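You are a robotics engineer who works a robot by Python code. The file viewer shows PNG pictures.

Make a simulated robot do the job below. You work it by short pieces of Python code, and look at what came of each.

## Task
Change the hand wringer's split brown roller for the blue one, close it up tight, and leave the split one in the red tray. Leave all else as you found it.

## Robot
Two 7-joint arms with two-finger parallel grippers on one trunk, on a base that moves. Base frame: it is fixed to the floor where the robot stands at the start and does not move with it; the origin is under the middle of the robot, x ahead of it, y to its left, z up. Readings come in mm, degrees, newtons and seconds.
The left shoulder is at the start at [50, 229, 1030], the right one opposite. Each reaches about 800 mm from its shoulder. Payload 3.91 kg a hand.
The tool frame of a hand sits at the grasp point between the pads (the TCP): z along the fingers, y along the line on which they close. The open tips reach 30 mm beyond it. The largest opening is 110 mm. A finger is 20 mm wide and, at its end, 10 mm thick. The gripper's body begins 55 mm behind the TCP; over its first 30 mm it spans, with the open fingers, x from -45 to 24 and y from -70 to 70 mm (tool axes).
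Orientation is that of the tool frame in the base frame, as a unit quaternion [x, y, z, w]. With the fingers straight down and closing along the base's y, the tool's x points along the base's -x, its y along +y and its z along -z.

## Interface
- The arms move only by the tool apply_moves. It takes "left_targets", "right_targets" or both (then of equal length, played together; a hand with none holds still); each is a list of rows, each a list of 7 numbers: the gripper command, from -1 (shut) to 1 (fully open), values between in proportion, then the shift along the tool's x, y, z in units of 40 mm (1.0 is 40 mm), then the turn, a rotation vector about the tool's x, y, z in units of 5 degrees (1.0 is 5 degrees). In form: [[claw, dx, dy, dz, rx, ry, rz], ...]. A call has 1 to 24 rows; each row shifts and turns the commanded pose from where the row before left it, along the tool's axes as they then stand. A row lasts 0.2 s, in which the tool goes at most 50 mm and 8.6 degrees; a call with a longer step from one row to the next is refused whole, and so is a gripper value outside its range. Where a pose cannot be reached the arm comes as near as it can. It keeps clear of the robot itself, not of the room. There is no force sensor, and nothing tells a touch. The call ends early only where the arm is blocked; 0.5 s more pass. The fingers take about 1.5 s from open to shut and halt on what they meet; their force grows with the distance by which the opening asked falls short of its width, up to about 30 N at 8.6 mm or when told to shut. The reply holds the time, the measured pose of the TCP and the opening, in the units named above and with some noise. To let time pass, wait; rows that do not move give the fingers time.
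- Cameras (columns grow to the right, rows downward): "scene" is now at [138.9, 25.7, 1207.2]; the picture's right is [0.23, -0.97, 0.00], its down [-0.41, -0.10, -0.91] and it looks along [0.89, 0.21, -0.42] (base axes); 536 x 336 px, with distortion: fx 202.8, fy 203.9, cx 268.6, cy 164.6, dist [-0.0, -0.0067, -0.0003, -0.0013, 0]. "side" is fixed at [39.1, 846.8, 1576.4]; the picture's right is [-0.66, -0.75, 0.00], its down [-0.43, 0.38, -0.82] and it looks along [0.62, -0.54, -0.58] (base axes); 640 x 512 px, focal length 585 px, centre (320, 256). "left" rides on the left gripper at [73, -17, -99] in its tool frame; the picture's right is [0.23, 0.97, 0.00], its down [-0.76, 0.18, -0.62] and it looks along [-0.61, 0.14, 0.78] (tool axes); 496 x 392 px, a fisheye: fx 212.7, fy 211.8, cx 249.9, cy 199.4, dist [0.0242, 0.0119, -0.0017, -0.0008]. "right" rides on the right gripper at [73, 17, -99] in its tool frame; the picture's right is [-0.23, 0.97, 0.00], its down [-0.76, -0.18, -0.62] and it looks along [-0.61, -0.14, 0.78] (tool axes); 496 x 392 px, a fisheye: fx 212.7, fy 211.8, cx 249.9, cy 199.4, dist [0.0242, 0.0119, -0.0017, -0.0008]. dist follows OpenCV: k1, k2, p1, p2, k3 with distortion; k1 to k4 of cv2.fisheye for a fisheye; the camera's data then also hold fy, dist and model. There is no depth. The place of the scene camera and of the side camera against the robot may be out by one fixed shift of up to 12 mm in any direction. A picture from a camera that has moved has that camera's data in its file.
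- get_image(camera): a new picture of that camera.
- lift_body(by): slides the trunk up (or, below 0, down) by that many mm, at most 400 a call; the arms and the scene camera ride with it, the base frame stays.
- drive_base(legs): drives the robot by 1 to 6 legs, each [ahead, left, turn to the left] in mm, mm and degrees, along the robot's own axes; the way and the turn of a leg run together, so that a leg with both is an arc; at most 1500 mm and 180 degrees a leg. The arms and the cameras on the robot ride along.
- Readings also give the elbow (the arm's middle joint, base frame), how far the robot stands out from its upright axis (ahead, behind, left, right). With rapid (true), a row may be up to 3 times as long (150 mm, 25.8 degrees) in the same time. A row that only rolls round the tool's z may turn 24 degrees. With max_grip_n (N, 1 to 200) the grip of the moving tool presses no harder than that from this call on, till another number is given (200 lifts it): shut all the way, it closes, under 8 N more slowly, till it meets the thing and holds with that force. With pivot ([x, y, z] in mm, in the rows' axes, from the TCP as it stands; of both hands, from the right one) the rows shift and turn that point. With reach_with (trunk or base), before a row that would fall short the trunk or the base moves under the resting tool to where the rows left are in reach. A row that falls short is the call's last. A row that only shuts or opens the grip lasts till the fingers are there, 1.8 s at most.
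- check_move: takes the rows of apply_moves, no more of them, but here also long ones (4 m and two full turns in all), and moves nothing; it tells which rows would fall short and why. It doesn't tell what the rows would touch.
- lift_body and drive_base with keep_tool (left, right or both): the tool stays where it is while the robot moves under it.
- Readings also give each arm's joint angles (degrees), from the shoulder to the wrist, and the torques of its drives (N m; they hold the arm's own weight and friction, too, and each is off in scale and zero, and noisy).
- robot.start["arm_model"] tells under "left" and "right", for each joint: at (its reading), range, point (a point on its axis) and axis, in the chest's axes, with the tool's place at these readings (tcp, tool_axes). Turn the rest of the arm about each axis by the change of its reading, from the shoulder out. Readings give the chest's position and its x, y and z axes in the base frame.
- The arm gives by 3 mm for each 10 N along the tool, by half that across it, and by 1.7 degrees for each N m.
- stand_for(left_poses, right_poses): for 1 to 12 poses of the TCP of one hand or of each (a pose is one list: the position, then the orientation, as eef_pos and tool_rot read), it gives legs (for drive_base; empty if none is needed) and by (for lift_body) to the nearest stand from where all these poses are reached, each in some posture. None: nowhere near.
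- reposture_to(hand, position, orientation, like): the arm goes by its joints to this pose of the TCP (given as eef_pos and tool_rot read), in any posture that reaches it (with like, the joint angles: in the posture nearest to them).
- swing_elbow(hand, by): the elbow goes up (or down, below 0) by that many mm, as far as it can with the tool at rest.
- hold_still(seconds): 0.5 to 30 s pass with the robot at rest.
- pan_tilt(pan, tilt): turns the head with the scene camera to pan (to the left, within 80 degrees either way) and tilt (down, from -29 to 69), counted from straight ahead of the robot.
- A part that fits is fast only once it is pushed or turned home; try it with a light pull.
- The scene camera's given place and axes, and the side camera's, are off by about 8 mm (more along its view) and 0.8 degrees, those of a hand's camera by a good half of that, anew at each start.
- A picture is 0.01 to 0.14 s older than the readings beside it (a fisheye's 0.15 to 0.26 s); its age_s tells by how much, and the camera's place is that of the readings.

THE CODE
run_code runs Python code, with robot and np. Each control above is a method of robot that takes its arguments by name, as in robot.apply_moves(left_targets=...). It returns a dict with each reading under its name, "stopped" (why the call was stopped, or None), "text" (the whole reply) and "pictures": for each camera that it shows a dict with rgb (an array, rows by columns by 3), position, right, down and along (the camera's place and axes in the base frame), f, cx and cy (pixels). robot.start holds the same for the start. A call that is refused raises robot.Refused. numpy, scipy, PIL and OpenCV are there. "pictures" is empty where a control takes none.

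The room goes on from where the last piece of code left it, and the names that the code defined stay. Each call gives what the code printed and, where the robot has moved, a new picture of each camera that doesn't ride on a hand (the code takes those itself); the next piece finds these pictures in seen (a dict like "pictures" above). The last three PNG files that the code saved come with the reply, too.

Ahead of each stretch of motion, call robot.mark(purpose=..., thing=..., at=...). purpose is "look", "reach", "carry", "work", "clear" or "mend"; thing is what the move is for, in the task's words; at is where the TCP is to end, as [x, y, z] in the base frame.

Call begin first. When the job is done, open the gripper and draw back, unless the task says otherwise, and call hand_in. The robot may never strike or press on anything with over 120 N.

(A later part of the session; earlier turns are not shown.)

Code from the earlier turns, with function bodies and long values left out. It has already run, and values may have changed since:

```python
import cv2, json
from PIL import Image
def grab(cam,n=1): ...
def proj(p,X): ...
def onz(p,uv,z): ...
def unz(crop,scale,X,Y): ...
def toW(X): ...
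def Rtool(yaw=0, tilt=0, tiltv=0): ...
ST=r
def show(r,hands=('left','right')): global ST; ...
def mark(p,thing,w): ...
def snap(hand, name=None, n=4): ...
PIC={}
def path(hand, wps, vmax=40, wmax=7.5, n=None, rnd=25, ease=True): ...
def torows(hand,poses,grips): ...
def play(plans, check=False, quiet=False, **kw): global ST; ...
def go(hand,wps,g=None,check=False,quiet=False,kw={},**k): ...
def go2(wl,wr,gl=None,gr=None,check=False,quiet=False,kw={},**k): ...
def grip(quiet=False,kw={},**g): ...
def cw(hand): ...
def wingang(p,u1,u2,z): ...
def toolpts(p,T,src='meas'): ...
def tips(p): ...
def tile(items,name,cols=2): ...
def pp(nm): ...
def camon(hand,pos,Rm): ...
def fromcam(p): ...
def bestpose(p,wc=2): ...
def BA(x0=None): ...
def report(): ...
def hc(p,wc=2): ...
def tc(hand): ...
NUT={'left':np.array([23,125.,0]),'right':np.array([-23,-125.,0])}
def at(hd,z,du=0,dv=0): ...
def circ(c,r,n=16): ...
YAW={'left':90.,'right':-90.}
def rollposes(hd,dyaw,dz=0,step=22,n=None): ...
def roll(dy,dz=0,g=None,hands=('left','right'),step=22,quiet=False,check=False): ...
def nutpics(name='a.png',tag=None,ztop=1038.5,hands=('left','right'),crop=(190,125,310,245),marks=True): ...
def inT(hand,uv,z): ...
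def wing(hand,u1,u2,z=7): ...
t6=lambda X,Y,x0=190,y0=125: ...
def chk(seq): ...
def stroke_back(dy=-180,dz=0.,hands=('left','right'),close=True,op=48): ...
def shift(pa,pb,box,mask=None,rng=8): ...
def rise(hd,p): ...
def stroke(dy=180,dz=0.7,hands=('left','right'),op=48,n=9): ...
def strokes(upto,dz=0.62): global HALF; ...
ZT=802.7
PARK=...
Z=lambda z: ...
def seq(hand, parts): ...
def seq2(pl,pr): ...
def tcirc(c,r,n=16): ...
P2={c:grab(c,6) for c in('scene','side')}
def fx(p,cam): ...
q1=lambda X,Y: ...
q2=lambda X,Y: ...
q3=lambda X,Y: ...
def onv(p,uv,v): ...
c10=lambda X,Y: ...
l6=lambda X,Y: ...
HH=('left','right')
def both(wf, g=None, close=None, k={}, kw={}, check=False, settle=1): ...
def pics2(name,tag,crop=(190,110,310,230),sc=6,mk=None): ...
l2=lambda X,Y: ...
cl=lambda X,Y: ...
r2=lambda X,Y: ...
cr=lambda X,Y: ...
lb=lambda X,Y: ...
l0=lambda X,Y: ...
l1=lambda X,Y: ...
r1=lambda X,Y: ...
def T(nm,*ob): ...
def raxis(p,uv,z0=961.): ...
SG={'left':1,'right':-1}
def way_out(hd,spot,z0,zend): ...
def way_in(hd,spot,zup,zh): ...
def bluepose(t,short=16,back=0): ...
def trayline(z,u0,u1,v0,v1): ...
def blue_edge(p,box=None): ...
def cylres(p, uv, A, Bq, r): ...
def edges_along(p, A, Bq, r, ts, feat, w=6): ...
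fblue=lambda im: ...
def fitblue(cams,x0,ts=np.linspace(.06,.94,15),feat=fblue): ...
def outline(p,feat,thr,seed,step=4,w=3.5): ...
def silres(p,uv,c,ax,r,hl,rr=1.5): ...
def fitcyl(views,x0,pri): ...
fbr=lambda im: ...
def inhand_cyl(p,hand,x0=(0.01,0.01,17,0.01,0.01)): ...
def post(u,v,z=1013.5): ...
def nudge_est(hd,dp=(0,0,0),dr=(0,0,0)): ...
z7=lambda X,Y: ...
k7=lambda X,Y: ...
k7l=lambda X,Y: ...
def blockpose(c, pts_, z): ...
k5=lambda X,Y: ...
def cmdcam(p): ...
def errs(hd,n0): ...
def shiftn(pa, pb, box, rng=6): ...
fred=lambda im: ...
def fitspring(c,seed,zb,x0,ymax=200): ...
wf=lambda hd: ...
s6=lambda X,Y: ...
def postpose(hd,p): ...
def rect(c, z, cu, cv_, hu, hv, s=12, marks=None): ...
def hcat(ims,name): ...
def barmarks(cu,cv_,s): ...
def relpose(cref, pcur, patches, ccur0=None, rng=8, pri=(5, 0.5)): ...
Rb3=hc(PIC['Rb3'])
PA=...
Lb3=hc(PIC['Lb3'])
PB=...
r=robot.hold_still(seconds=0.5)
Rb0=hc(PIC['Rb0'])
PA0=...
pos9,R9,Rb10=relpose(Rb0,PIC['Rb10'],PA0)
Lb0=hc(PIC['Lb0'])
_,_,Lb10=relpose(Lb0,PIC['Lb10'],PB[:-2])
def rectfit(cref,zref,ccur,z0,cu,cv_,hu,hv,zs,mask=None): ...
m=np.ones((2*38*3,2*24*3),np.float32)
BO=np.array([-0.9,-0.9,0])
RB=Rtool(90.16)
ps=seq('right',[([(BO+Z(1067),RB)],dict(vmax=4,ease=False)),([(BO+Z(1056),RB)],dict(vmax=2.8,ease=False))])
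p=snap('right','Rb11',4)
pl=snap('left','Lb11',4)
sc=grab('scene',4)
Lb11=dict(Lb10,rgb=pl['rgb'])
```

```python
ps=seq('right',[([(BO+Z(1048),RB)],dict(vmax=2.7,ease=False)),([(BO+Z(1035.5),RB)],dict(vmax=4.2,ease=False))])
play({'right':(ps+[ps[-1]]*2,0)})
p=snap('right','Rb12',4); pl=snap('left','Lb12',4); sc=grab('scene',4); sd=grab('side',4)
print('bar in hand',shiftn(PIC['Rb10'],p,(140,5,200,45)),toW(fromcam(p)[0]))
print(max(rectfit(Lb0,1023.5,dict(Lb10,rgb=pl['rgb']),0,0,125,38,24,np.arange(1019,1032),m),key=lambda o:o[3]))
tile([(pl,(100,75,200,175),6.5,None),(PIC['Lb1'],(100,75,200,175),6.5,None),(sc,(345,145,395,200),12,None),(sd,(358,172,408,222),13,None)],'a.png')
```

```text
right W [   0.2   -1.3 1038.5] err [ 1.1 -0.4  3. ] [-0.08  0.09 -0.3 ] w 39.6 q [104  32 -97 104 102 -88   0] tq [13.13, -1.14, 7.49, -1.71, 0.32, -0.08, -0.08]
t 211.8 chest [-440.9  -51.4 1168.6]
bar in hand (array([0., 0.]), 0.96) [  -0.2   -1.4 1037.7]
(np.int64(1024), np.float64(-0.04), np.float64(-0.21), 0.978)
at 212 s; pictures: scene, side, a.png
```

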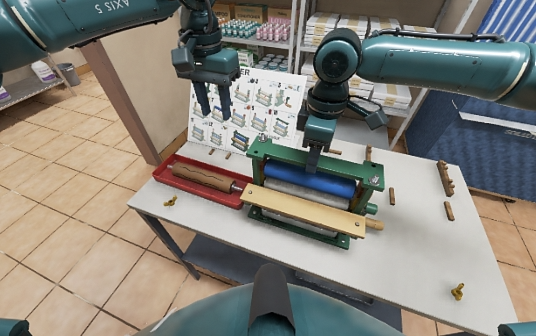

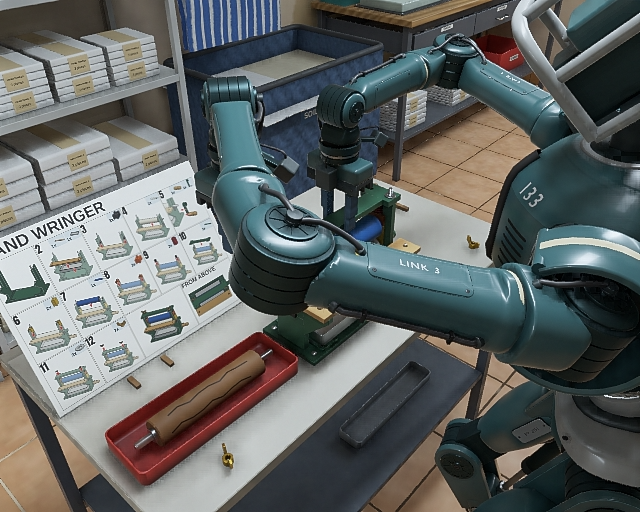

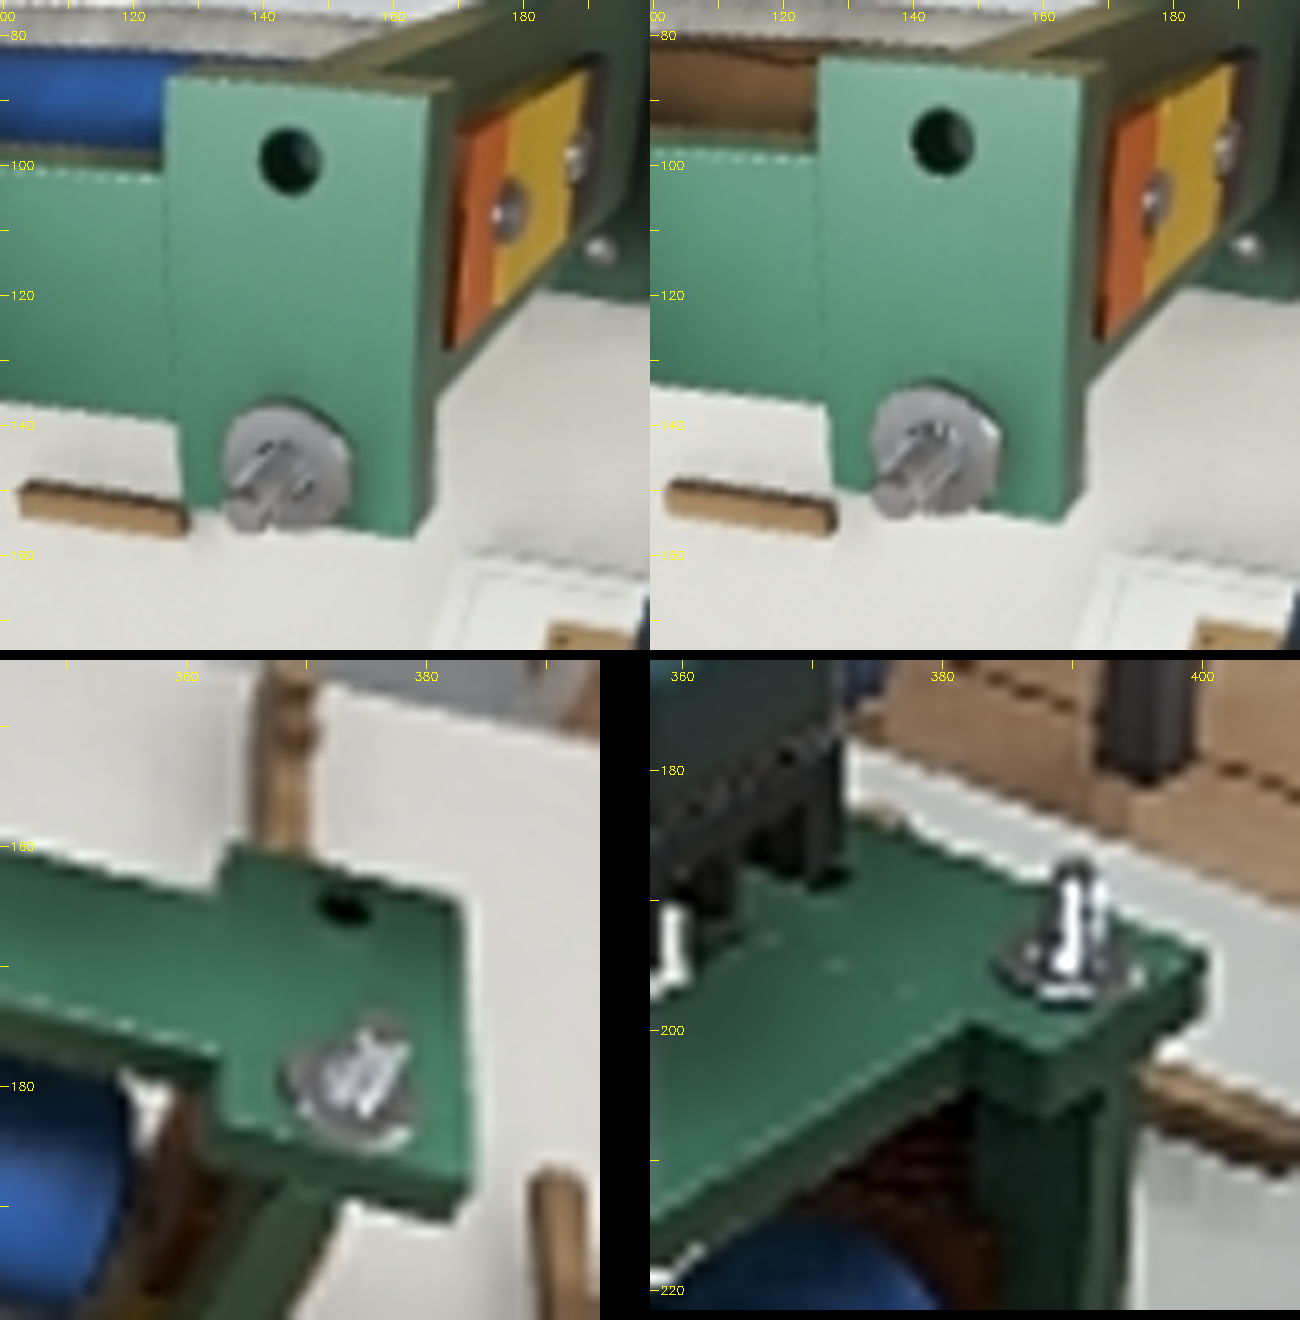

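```python
mark('clear','top bar',[0,0,1100])
grip(right=60)
YN=158
pl=[([([-30,290,1060],Rtool(45)),(PARK['left']['nut']+Z(920),Rtool(135)),(PARK['left']['nut']+Z(862),Rtool(YN))],dict(rnd=40,wmax=8))]
pr=[([(BO+Z(1085),RB),([-10,-80,1112],Rtool(100)),([-55,-290,1085],Rtool(125)),(PARK['right']['nut']+Z(920),Rtool(152)),(PARK['right']['nut']+Z(862),Rtool(YN))],dict(rnd=35))]
ol,orr=seq2(pl,pr); print(len(ol))
gr=[60]*4+[36]*(len(orr)-4)
r=play({'left':(ol,36),'right':(orr,gr)},check=True)
if 'every row' in r['text']:
    mark('reach','wing nuts',PARK['right']['nut']+Z(833))
    play({'left':(ol+[ol[-1]]*2,36),'right':(orr+[orr[-1]]*2,gr+[36]*2)})
    pics2('a.png','n0',crop=(210,120,290,200),sc=9,mk=lambda hd:circ(PARK[hd]['nut']+Z(ZT+11),8)+circ(PARK[hd]['nut']+Z(ZT),8))
    for hd in HH: print(toW(fromcam(PIC[hd[0].upper()+'n0'])[0]))
    sd=grab('side',6); tile([(sd,(262,220,322,320),9,None),(P2['side'],(262,220,322,320),9,None),(sd,(352,175,412,240),9,None),(P2['side'],(352,175,412,240),9,None)],'b.png')
```

```text
right W [  -0.1   -1.  1035. ] err [ 0.8 -0.1 -0.5] [-0.08  0.09 -0.3 ] w 60.1 q [104  32 -97 104 102 -88   0] tq [14.12, -0.2, 7.73, -1.47, 0.17, -0.01, 0.02]
t 212.6 chest [-440.8  -51.3 1168.5]
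22
every row is in reach
left W [-103.3  375.5  862. ] err [-0.3  0.5  0. ] [ 0.08 -0.14 -0.01] w 35.8 q [  91   54 -113   98  -93   68    3] tq [13.87, -0.32, 6.74, 0.42, -0.07, 0.0, -0.02]
right W [ -85.8 -386.   862.2] err [-0.8 -1.   0.2] [-0.22  0.06  0.1 ] w 35.8 q [  92  111 -118  130   72  -72 -116] tq [2.03, -0.24, 6.52, 1.45, 0.13, -0.05, 0.05]
t 217.6 chest [-440.9  -51.4 1169.1]
[-104.2  375.   861.6]
[ -85.9 -384.7  862.3]
at 218 s; pictures: scene, side, a.png, b.png
```

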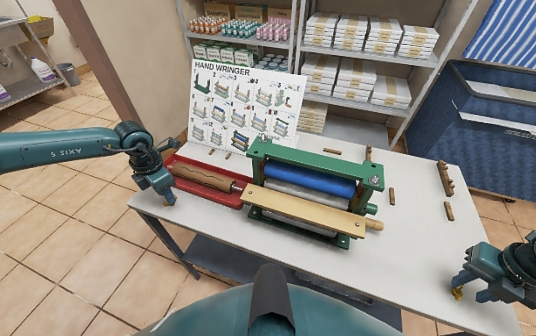

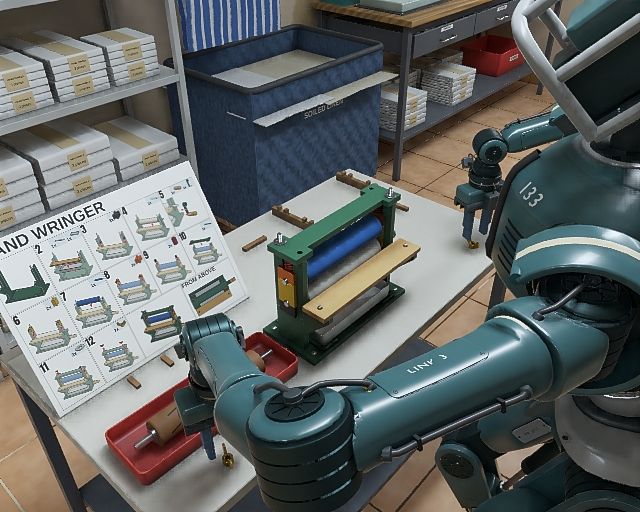

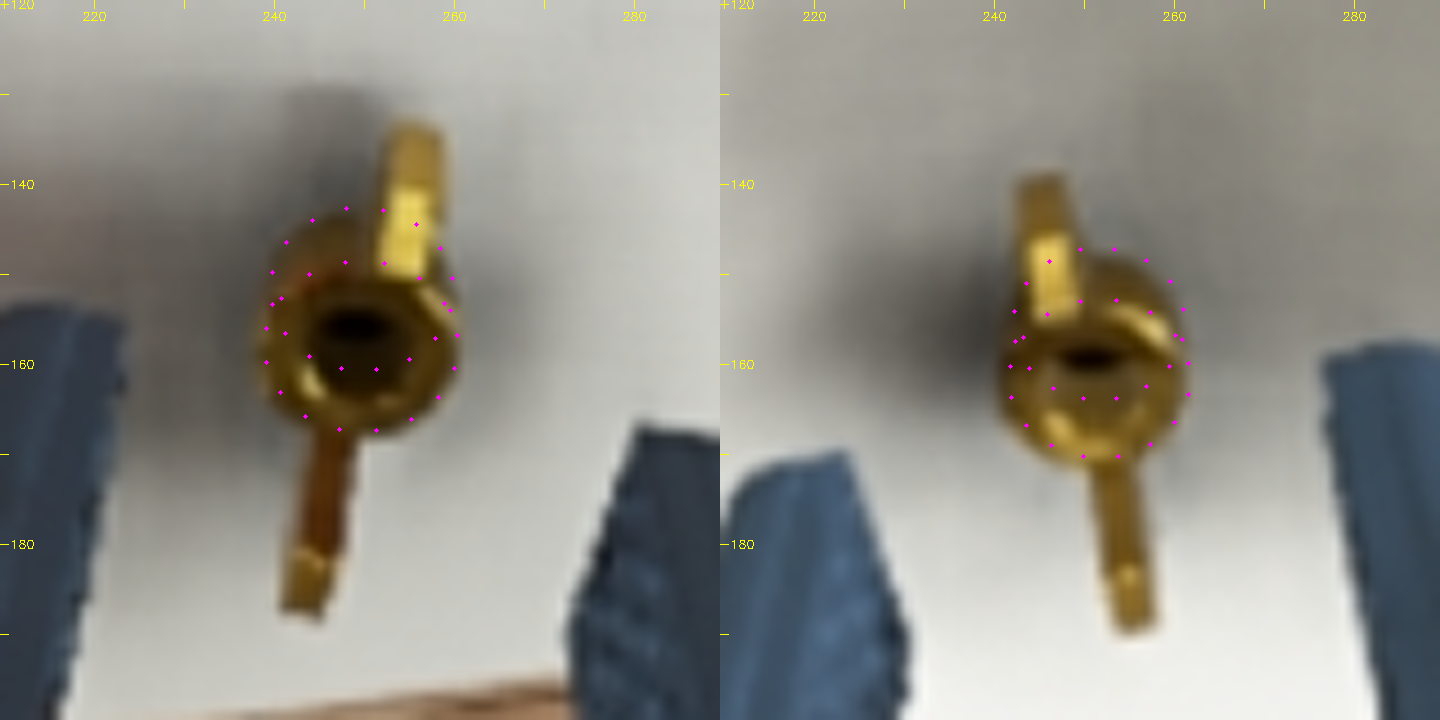

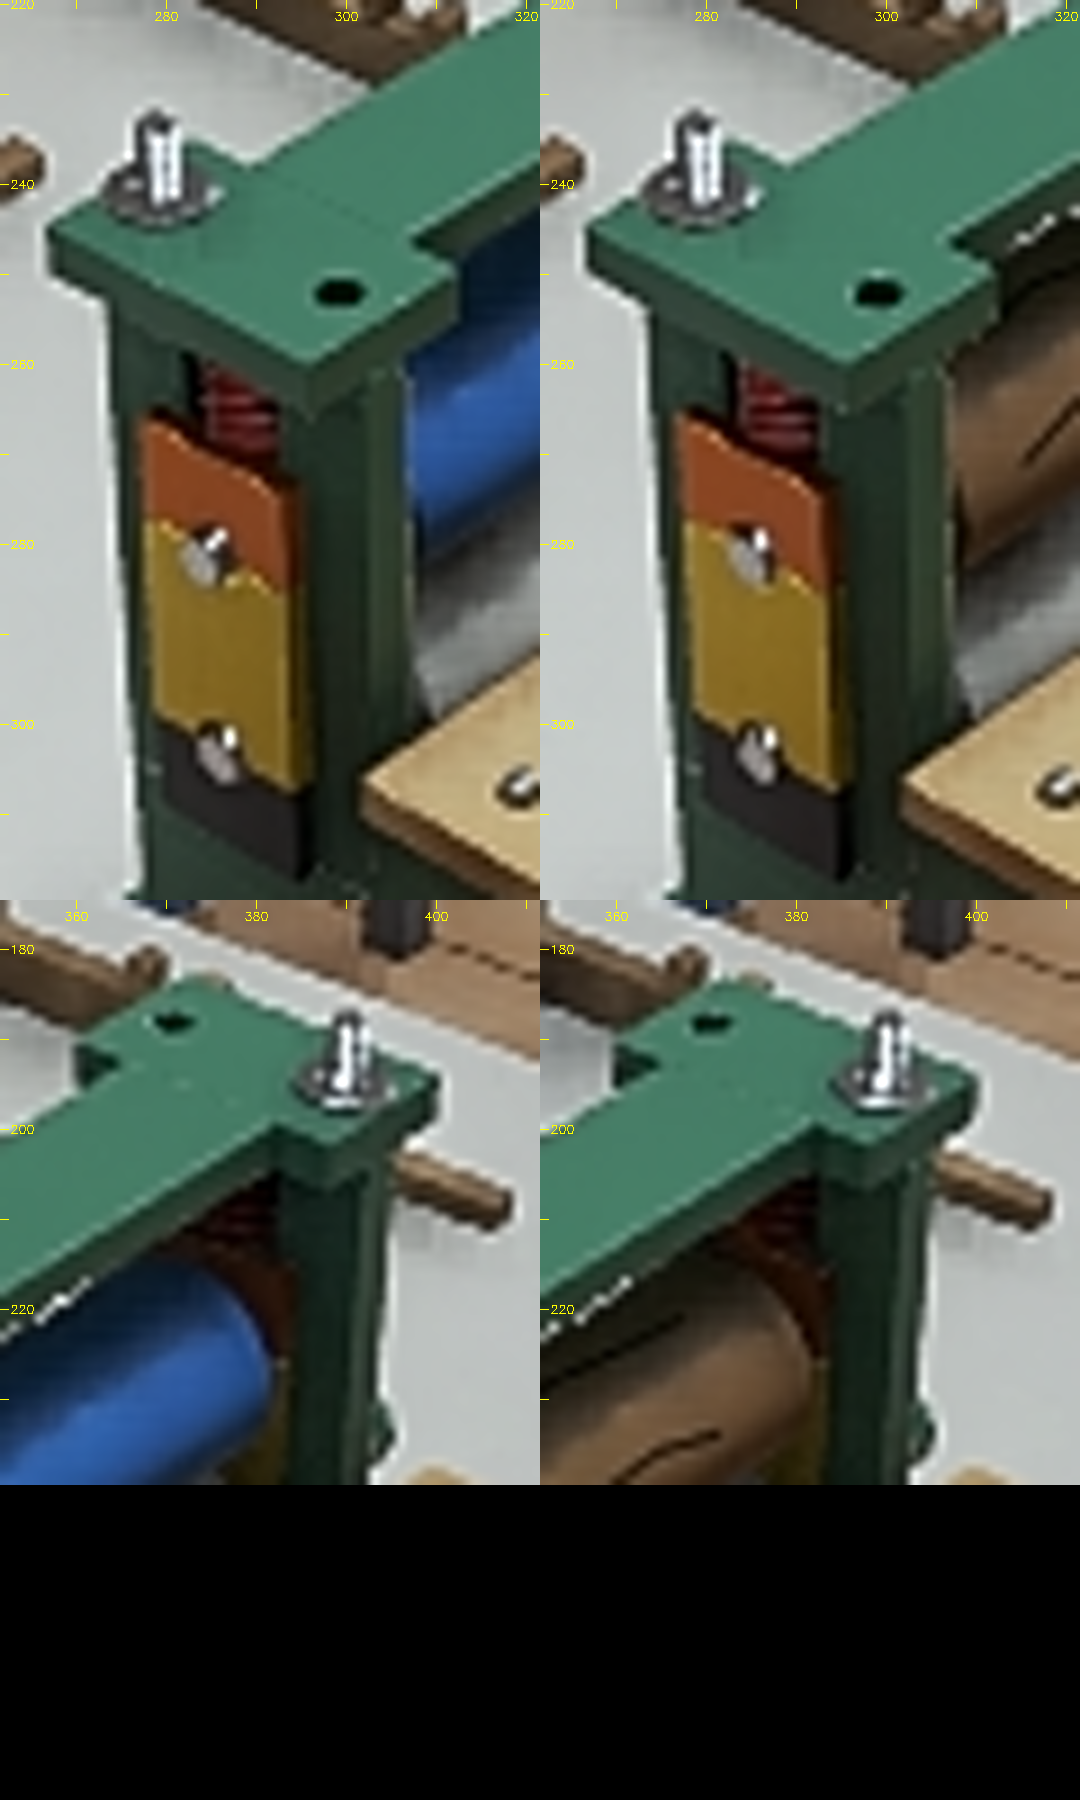

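```python
NP={'left':PARK['left']['nut']+[-0.7,0.2,0],'right':PARK['right']['nut']+[-1.0,0.3,0]}
both(lambda hd:[([(NP[hd]+Z(833),Rtool(YN))],dict(vmax=12))],36,close=0)
pics2('a.png','n1',crop=(210,140,290,220),sc=9,mk=lambda hd:circ(cw(hd)*[1,1,0]+Z(ZT+11.5),8))
wf=lambda hd:[([(NP[hd]+Z(920),Rtool(YN)),(NUT[hd]*[1,0,0]+[-40,SG[hd]*250,1095],Rtool(YN)),(at(hd,1105),Rtool(YN))],dict(rnd=40,vmax=36)),([(at(hd,1084),Rtool(YN))],dict(vmax=10))]
r=both(wf,0,check=True)
if 'every row' in r['text'] and all(13.5<ST[hd+'_width']<17 for hd in HH):
    mark('carry','wing nuts',at('right',1060))
    both(wf,0,close=0,settle=1)
    pics2('b.png','n2',crop=(180,105,310,225),sc=5.5,mk=lambda hd:circ(at(hd,1038.8),3)+circ(at(hd,1025.5),11))
    for hd in HH: k=hd[0].upper(); print(toW(fromcam(PIC[k+'n2'])[0]),shiftn(PIC[k+'n1'],PIC[k+'n2'],(238,172,262,215)))
```

```text
left W [-104.4  376.4  833.8] err [-0.7  1.2  0.8] [ 0.08 -0.14 -0.12] w 15.6 q [  87   53 -113   95  -95   64    2] tq [13.56, -0.24, 6.44, 0.16, -0.05, -0.03, 0.01]
right W [ -86.3 -385.   835.8] err [-0.3 -0.3  2.8] [-0.22  0.06  0.1 ] w 15.8 q [  94  108 -126  127   68  -66 -114] tq [2.47, -1.35, 6.14, 1.4, 0.16, 0.04, -0.01]
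t 219.6 chest [-440.4  -52.8 1171.5]
every row is in reach
left W [  23.1  123.9 1083.8] err [ 0.1 -1.1 -0.2] [ 0.08 -0.14 -0.12] w 15.6 q [109  11 -99  75 -71  90  21] tq [16.95, 0.35, 6.52, -2.33, -0.07, -0.01, 0.0]
right W [ -22.4 -124.2 1082.9] err [ 0.6  0.8 -1.1] [-0.22  0.06  0.1 ] w 15.8 q [110  55 -92 120 107 -97 -73] tq [10.72, -1.62, 7.18, -1.94, 0.16, -0.03, 0.02]
t 223.9 chest [-442.4  -51.3 1168.5]
[  22.4  124.3 1083.4] (array([-0.1,  0. ]), 0.65)
[ -23.  -125.2 1083.1] (array([0. , 6.8]), 0.3)
at 224 s; pictures: scene, side, a.png, b.png
```

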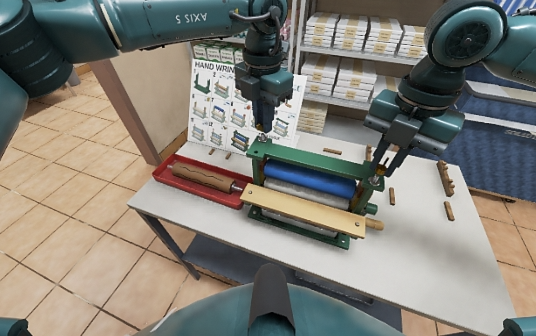

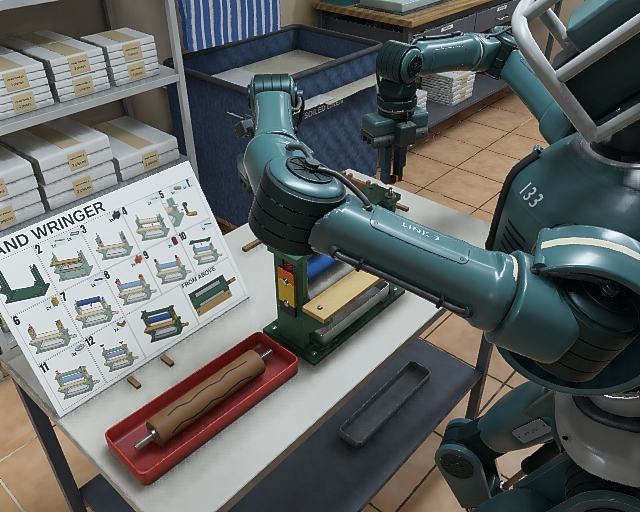

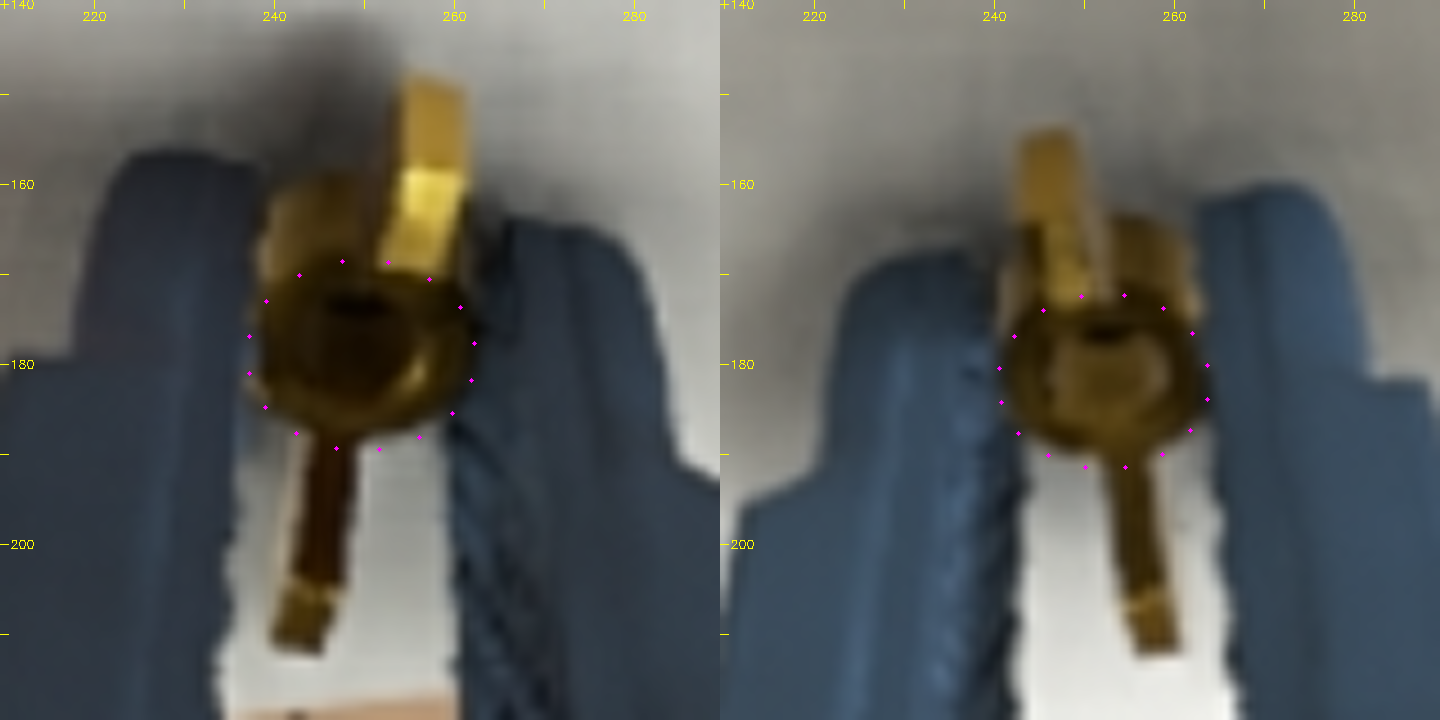

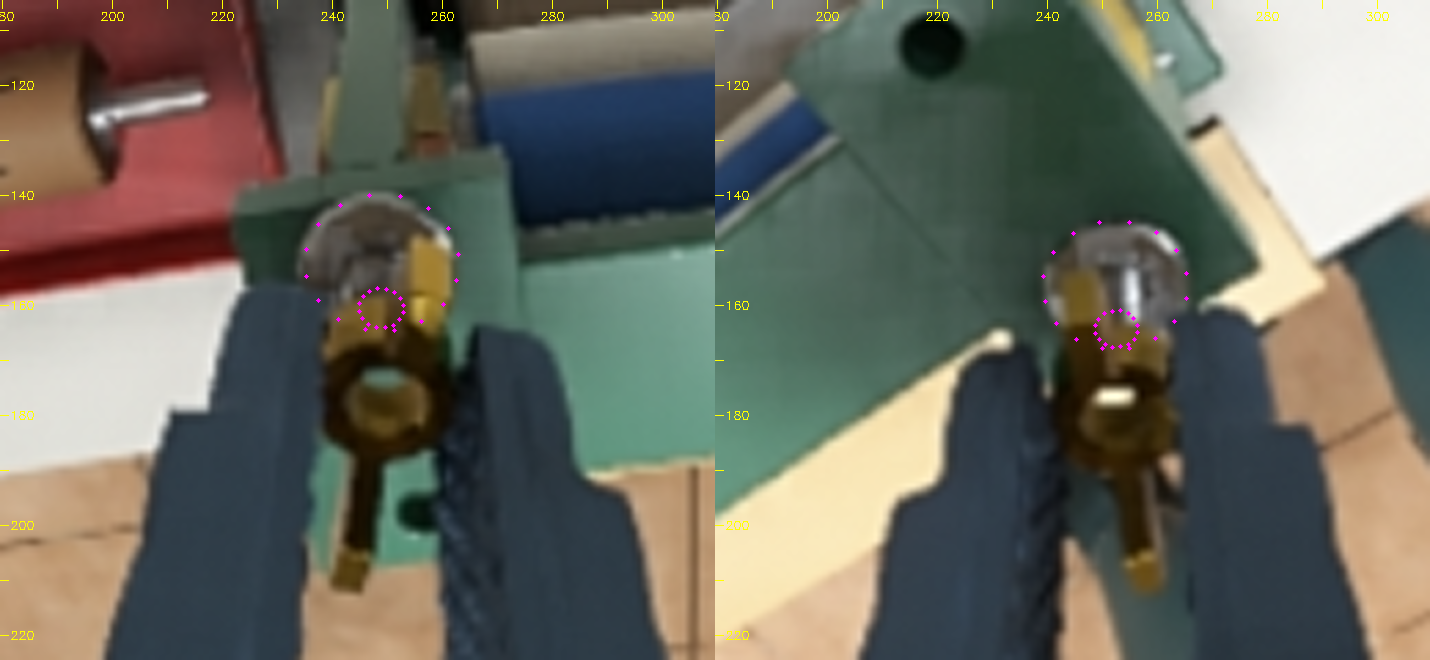

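```python
def rectT(p,hand,z,cx=0,cy=0,hw=16,s=14,circles=()):
    # view along the tool's z: picture up = tool +x, right = tool +y
    xx,yy=np.meshgrid(cx+hw-(np.arange(2*hw*s)+.5)/s,cy-hw+(np.arange(2*hw*s)+.5)/s,indexing='ij')
    uv=proj(tc(hand),np.stack([xx,yy,np.full_like(xx,z)],-1).reshape(-1,3)).reshape(*xx.shape,2).astype(np.float32)
    im=cv2.remap(p['rgb'],uv[...,0],uv[...,1],cv2.INTER_CUBIC); im=np.clip(255*(im/255.)**.7,0,255).astype(np.uint8)
    for x,y,r in circles: cv2.circle(im,(int(round(((y-cy+hw)*s-.5)*16)),int(round(((cx+hw-x)*s-.5)*16))),int(r*s*16),(255,0,255),1,cv2.LINE_AA,4)
    return im
zL4=bestpose(PIC['L4'])[0][2]; zR4=bestpose(PIC['R4'])[0][2]; zL1=bestpose(PIC['Ln1'],.7)[0][2]; zR1=bestpose(PIC['Rn1'],.7)[0][2]; zL2=bestpose(PIC['Ln2'],.7)[0][2]; zR2=bestpose(PIC['Rn2'],.7)[0][2]
print(zL4,zR4,zL1,zR1,zL2,zR2)
HUB=11.5
cc=[(0,0,8),(0,0,4.3)]
r1_=np.hstack([rectT(PIC['L4'],'left',zL4-1025.5-HUB,circles=cc),rectT(PIC['Ln2'],'left',zL1-ZT-HUB,circles=cc),rectT(PIC['Ln2'],'left',zL2-1025.5,circles=[(0,0,11)])])
r2_=np.hstack([rectT(PIC['R4'],'right',zR4-1025.5-HUB,circles=cc),rectT(PIC['Rn2'],'right',zR1-ZT-HUB,circles=cc),rectT(PIC['Rn2'],'right',zR2-1025.5,circles=[(0,0,11)])])
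Image.fromarray(np.vstack([r1_,r2_])).save('a.png')
```

```text
1056.2437570409977 1056.1538056337602 833.6370826613779 833.5838636555987 1083.703263290211 1083.2729545653103
at 224 s; pictures: a.png
```

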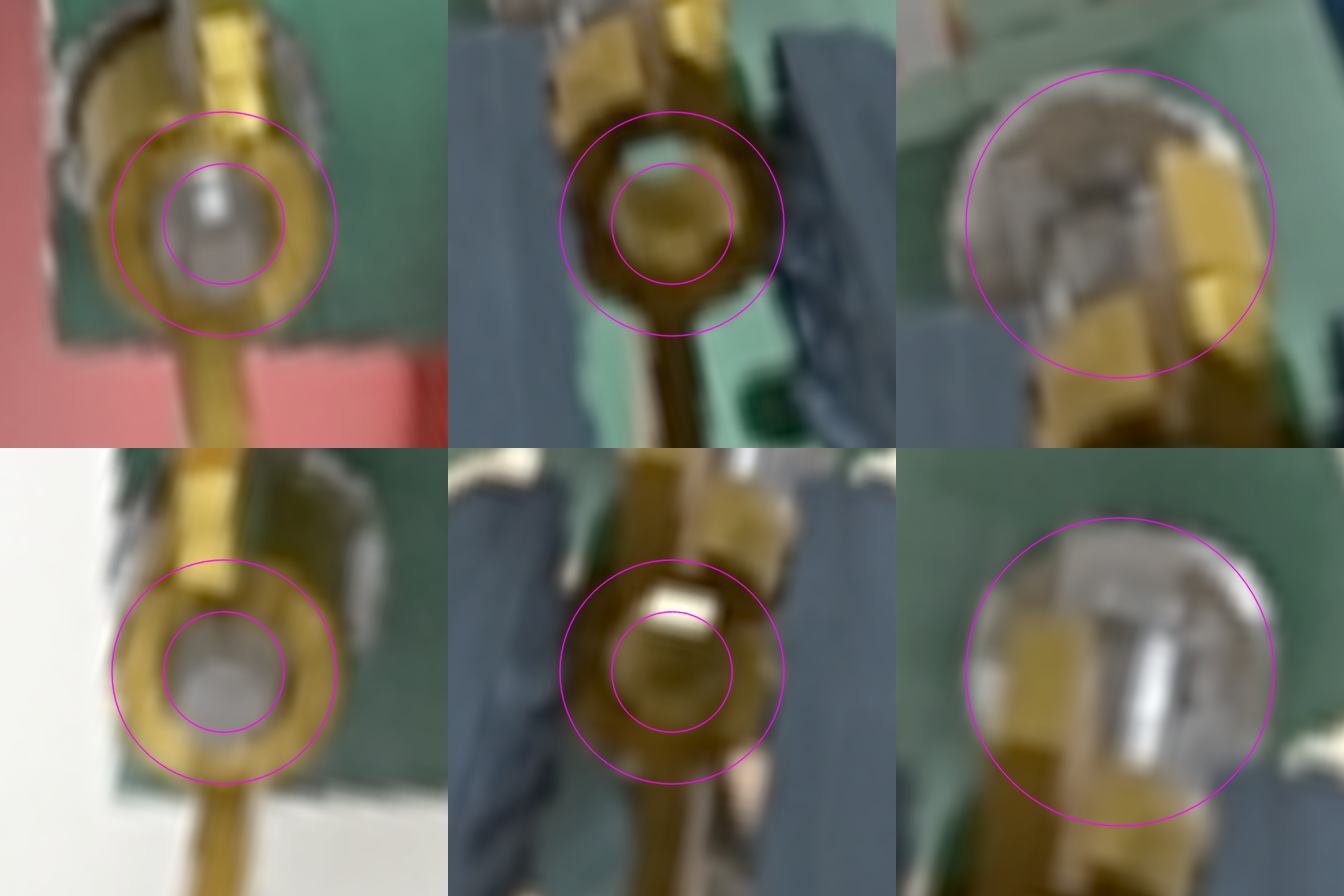

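```python
print(YAW, {hd:cw(hd) for hd in HH})
```

```text
{'left': 90.0, 'right': -90.0} {'left': array([  23.,  125., 1084.]), 'right': array([ -23., -125., 1084.])}
at 224 s; pictures: none, as the robot has not moved
```

```python
from PIL import Image
pl=snap('left','Lh0'); pr=snap('right','Rh0'); sd=grab('side',4)
Image.fromarray(np.hstack([pl['rgb'],pr['rgb']])).resize((1984,784),Image.BICUBIC).save('a.png')
Image.fromarray(sd['rgb']).resize((1280,1024),Image.BICUBIC).save('b.png')
pics2('c.png','h0',crop=(180,110,320,270),sc=6)
```

```text
at 224 s; pictures: a.png, b.png, c.png
```

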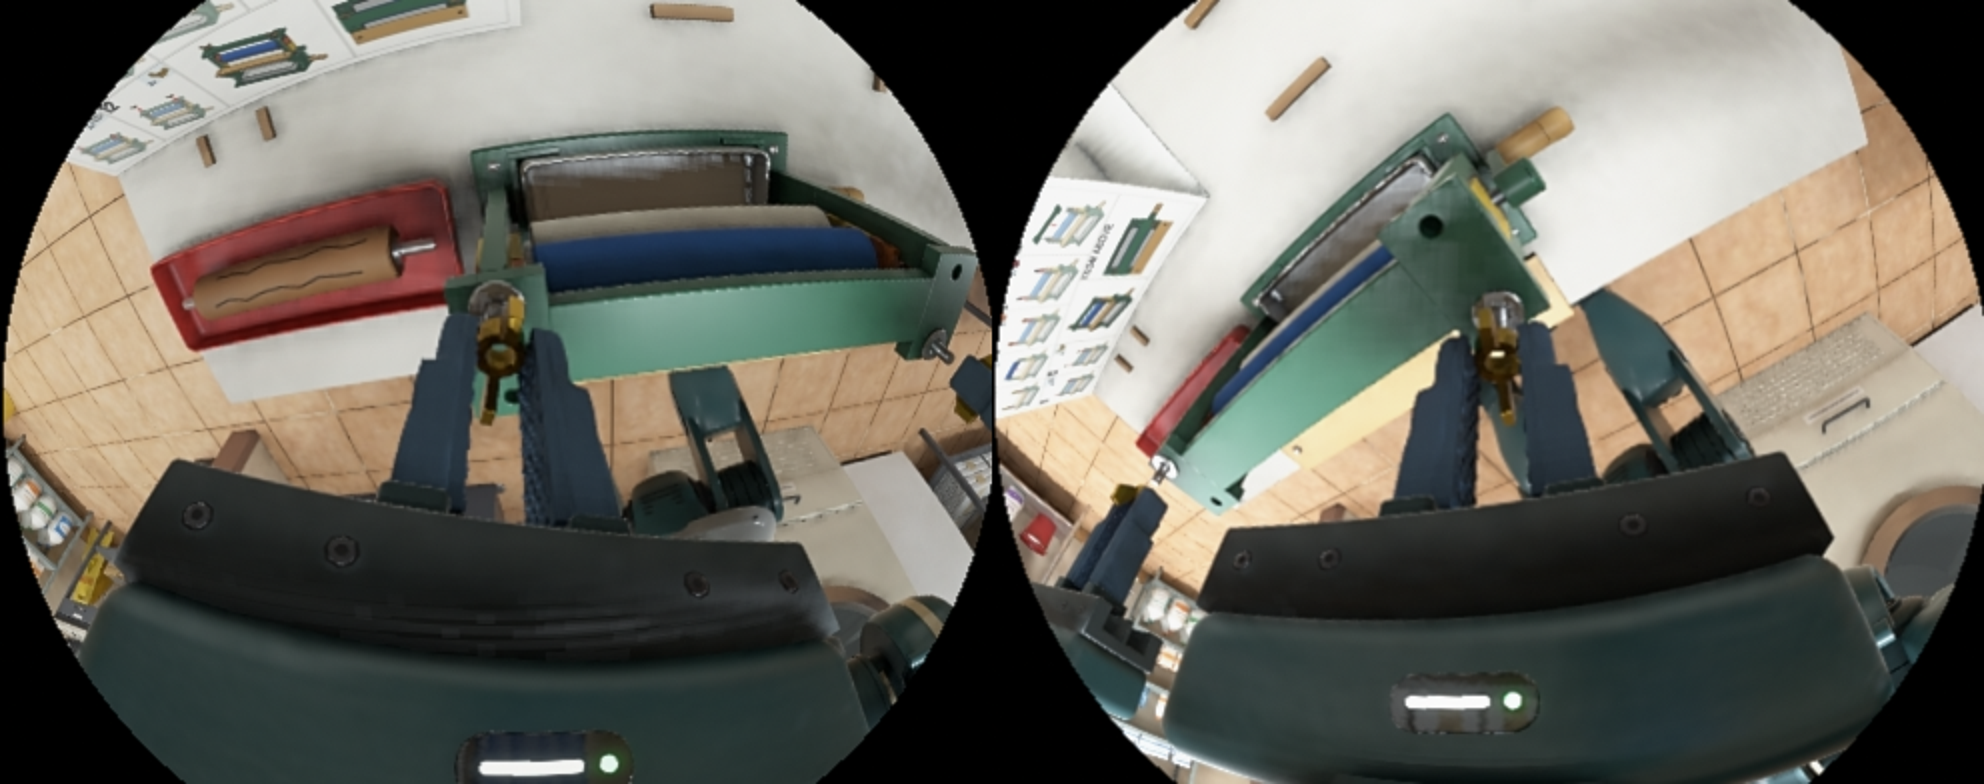

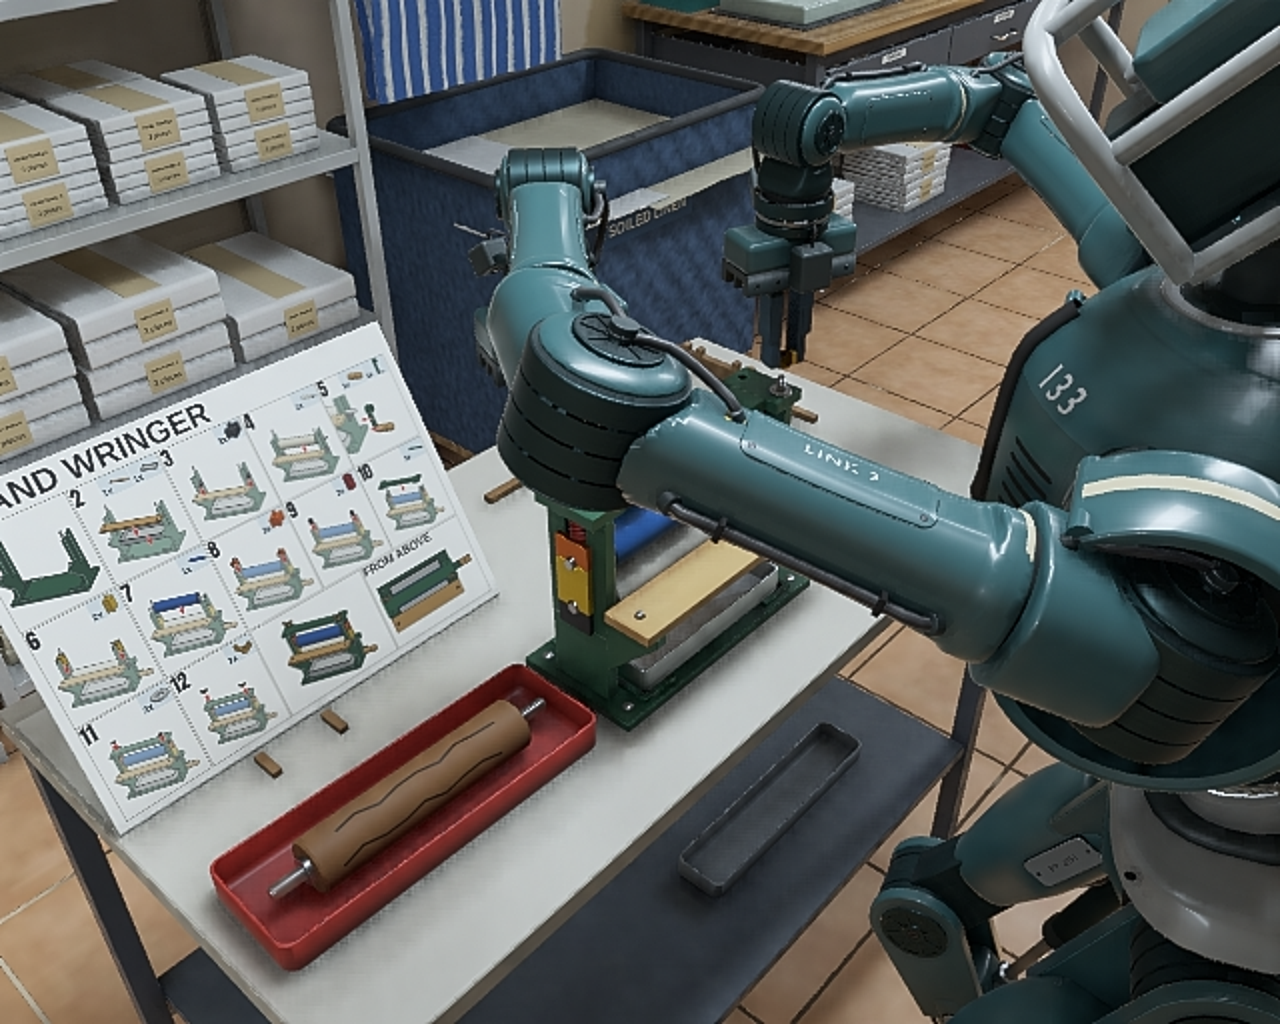

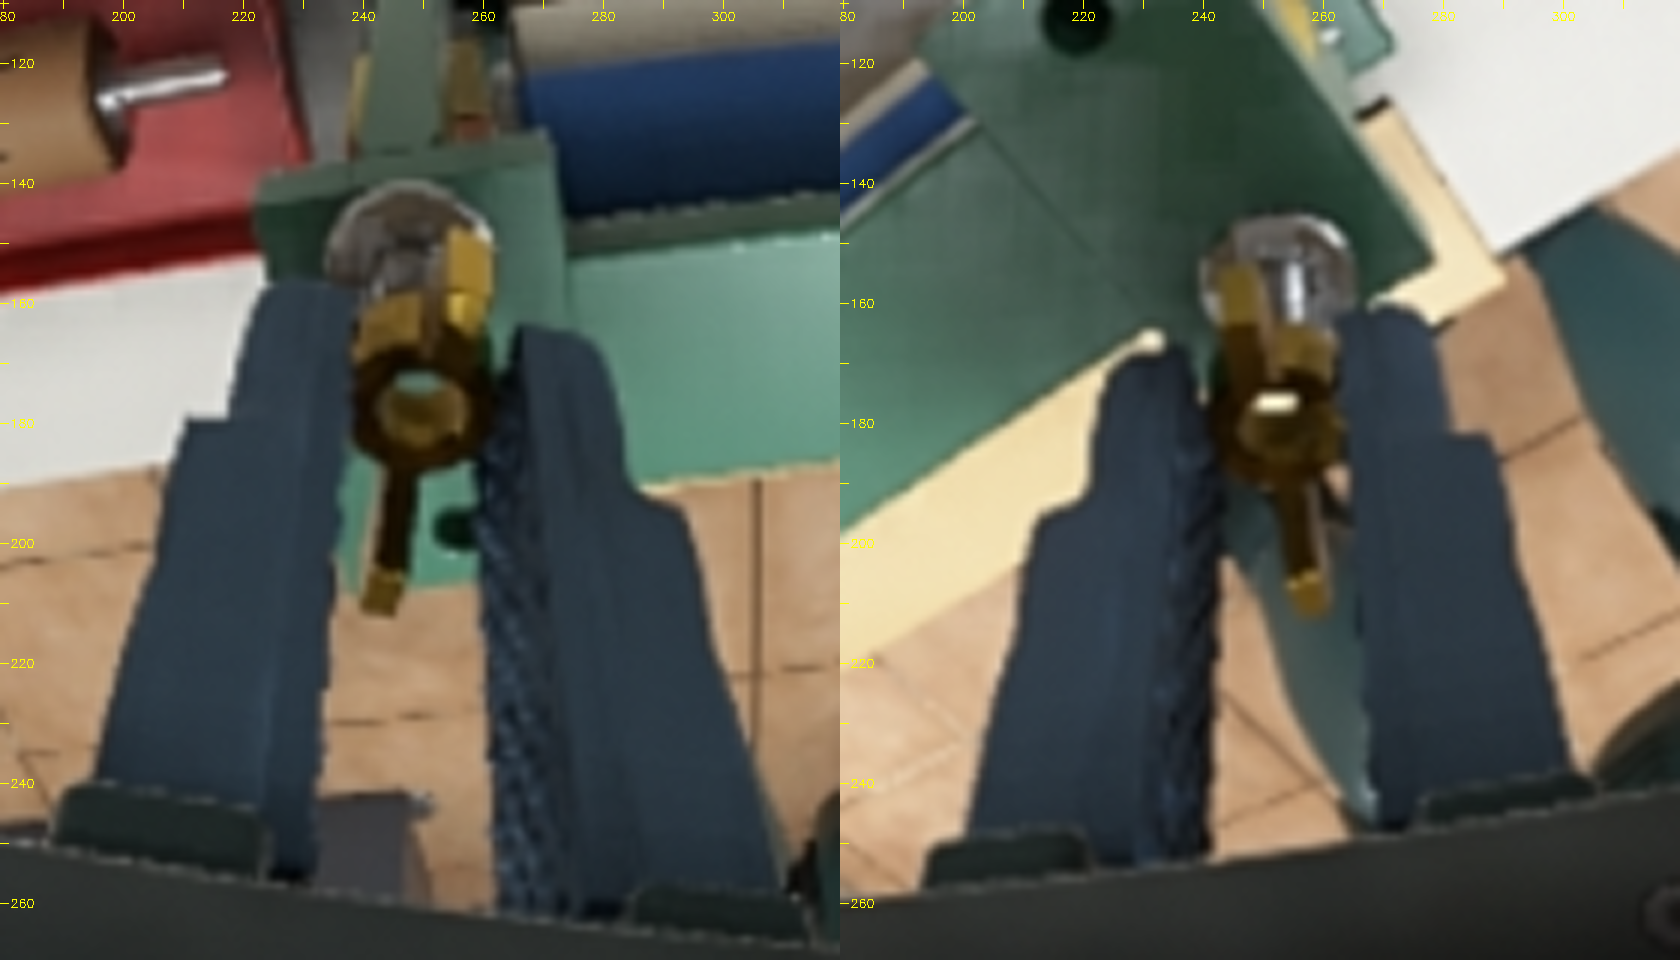

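```python
DN={'left':np.array([-1.5,1.3]),'right':np.array([-1.1,0.4])}
mark('carry','wing nuts',at('left',1061,*DN['left']))
r=both(lambda hd:[([(at(hd,1072,*DN[hd]),Rtool(158))],dict(n=4)),([(at(hd,1071.5,*DN[hd]),Rtool(158))],dict(n=2))],g=0)
ims=[]
for hd in HH:
    p=snap(hd,hd[0].upper()+'h1')
    ims.append(rectT(p,hd,1071.5-1025.5,hw=18,s=14,circles=[(0,0,11)]))
    ims.append(rectT(p,hd,19.5,hw=18,s=14,circles=[(0,0,8),(0,0,4.5)]))
hcat(ims,'a.png')
pics2('c.png','h1',crop=(200,120,300,230),sc=8)
```

```text
left W [  22.5  127.3 1071.4] err [ 1.   1.  -0.1] [ 0.08 -0.14 -0.12] w 15.6 q [108  12 -99  77 -72  89  22] tq [16.34, 0.12, 6.38, -2.24, -0.1, 0.04, 0.0]
right W [ -23.5 -123.9 1072. ] err [0.6 0.7 0.5] [-0.19  0.17  0.1 ] w 15.8 q [108  56 -92 121 106 -96 -72] tq [10.72, -1.67, 7.1, -2.18, 0.23, -0.22, -0.03]
t 225.3 chest [-442.2  -51.3 1168.4]
at 225 s; pictures: scene, side, c.png
```

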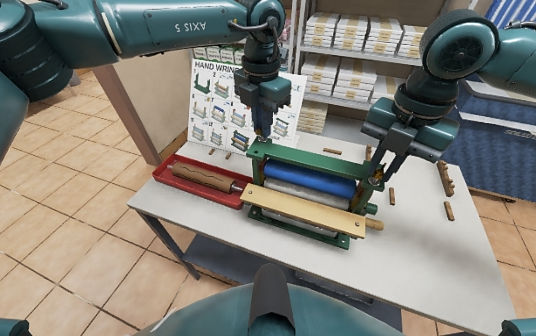

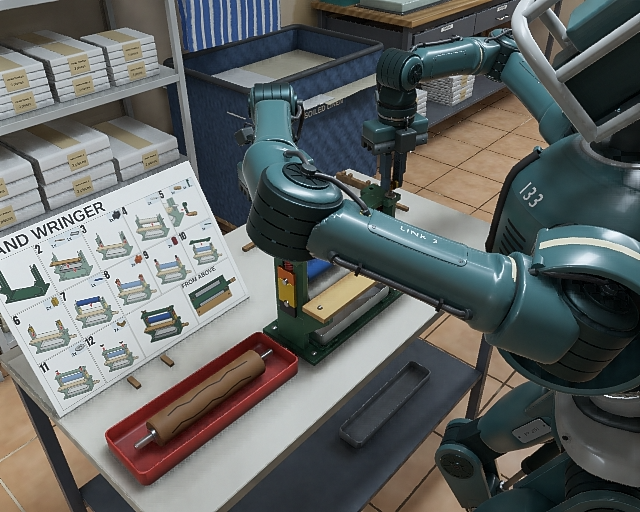

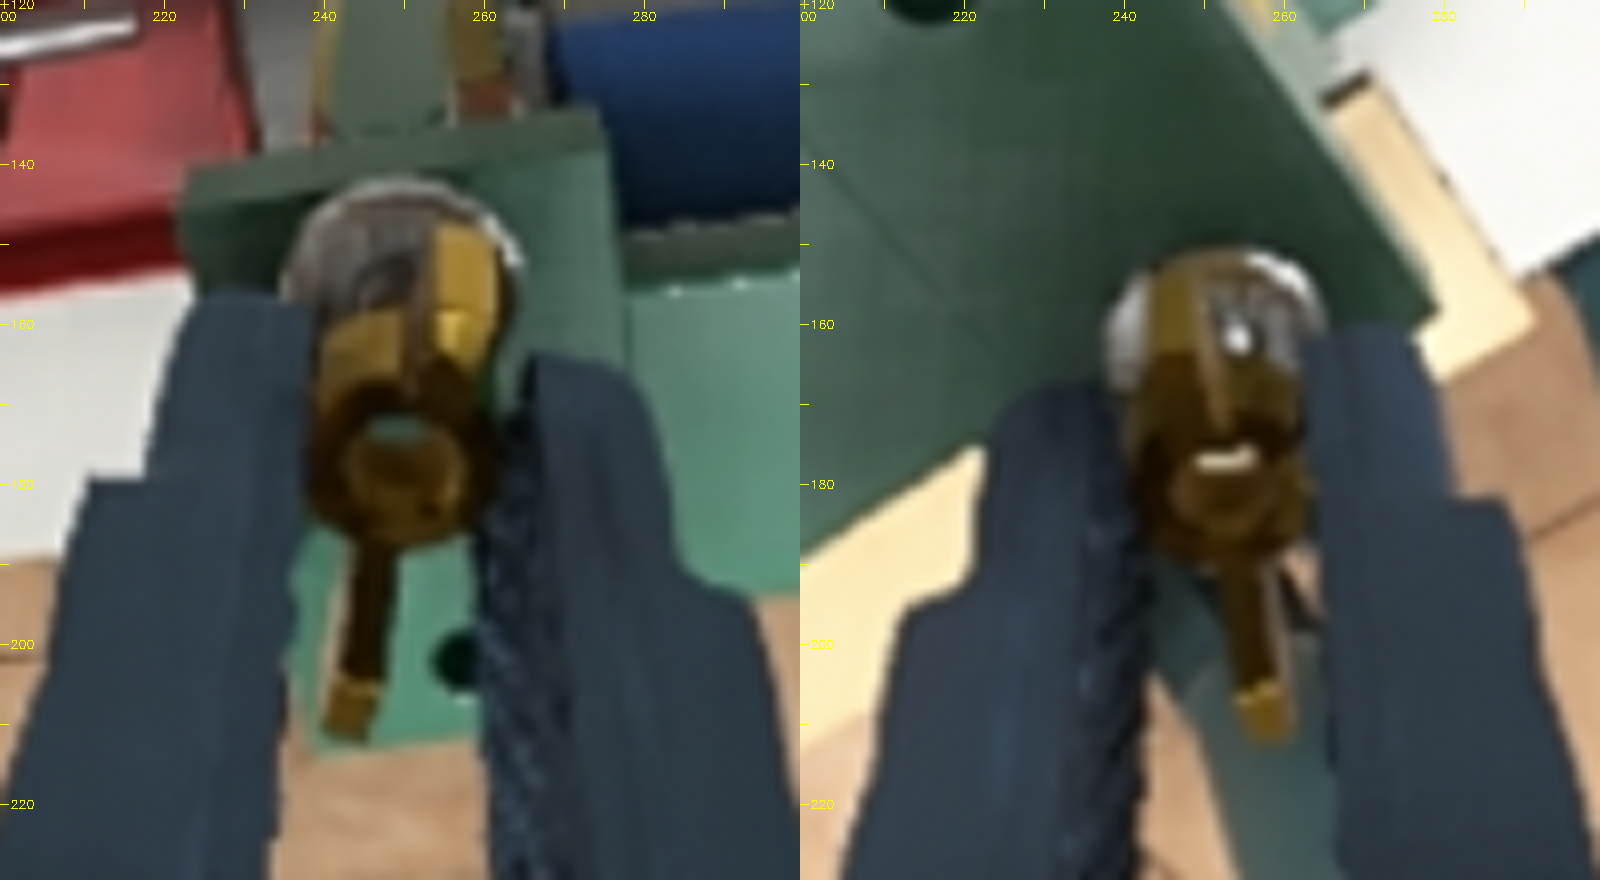

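View a.png

```text
The path a.png is not an absolute path, it should start with `/`. Maybe you meant /a.png?
```

```python
ims=[]
for hd in HH:
    p=PIC[hd[0].upper()+'h1']
    ims.append(rectT(p,hd,1071.5-1025.5,hw=18,s=13,circles=[(0,0,11)]))
    ims.append(rectT(p,hd,19.5,hw=18,s=13,circles=[(0,0,8),(0,0,4.5)]))
hcat(ims,'a.png')
```

```text
at 225 s; pictures: a.png
```

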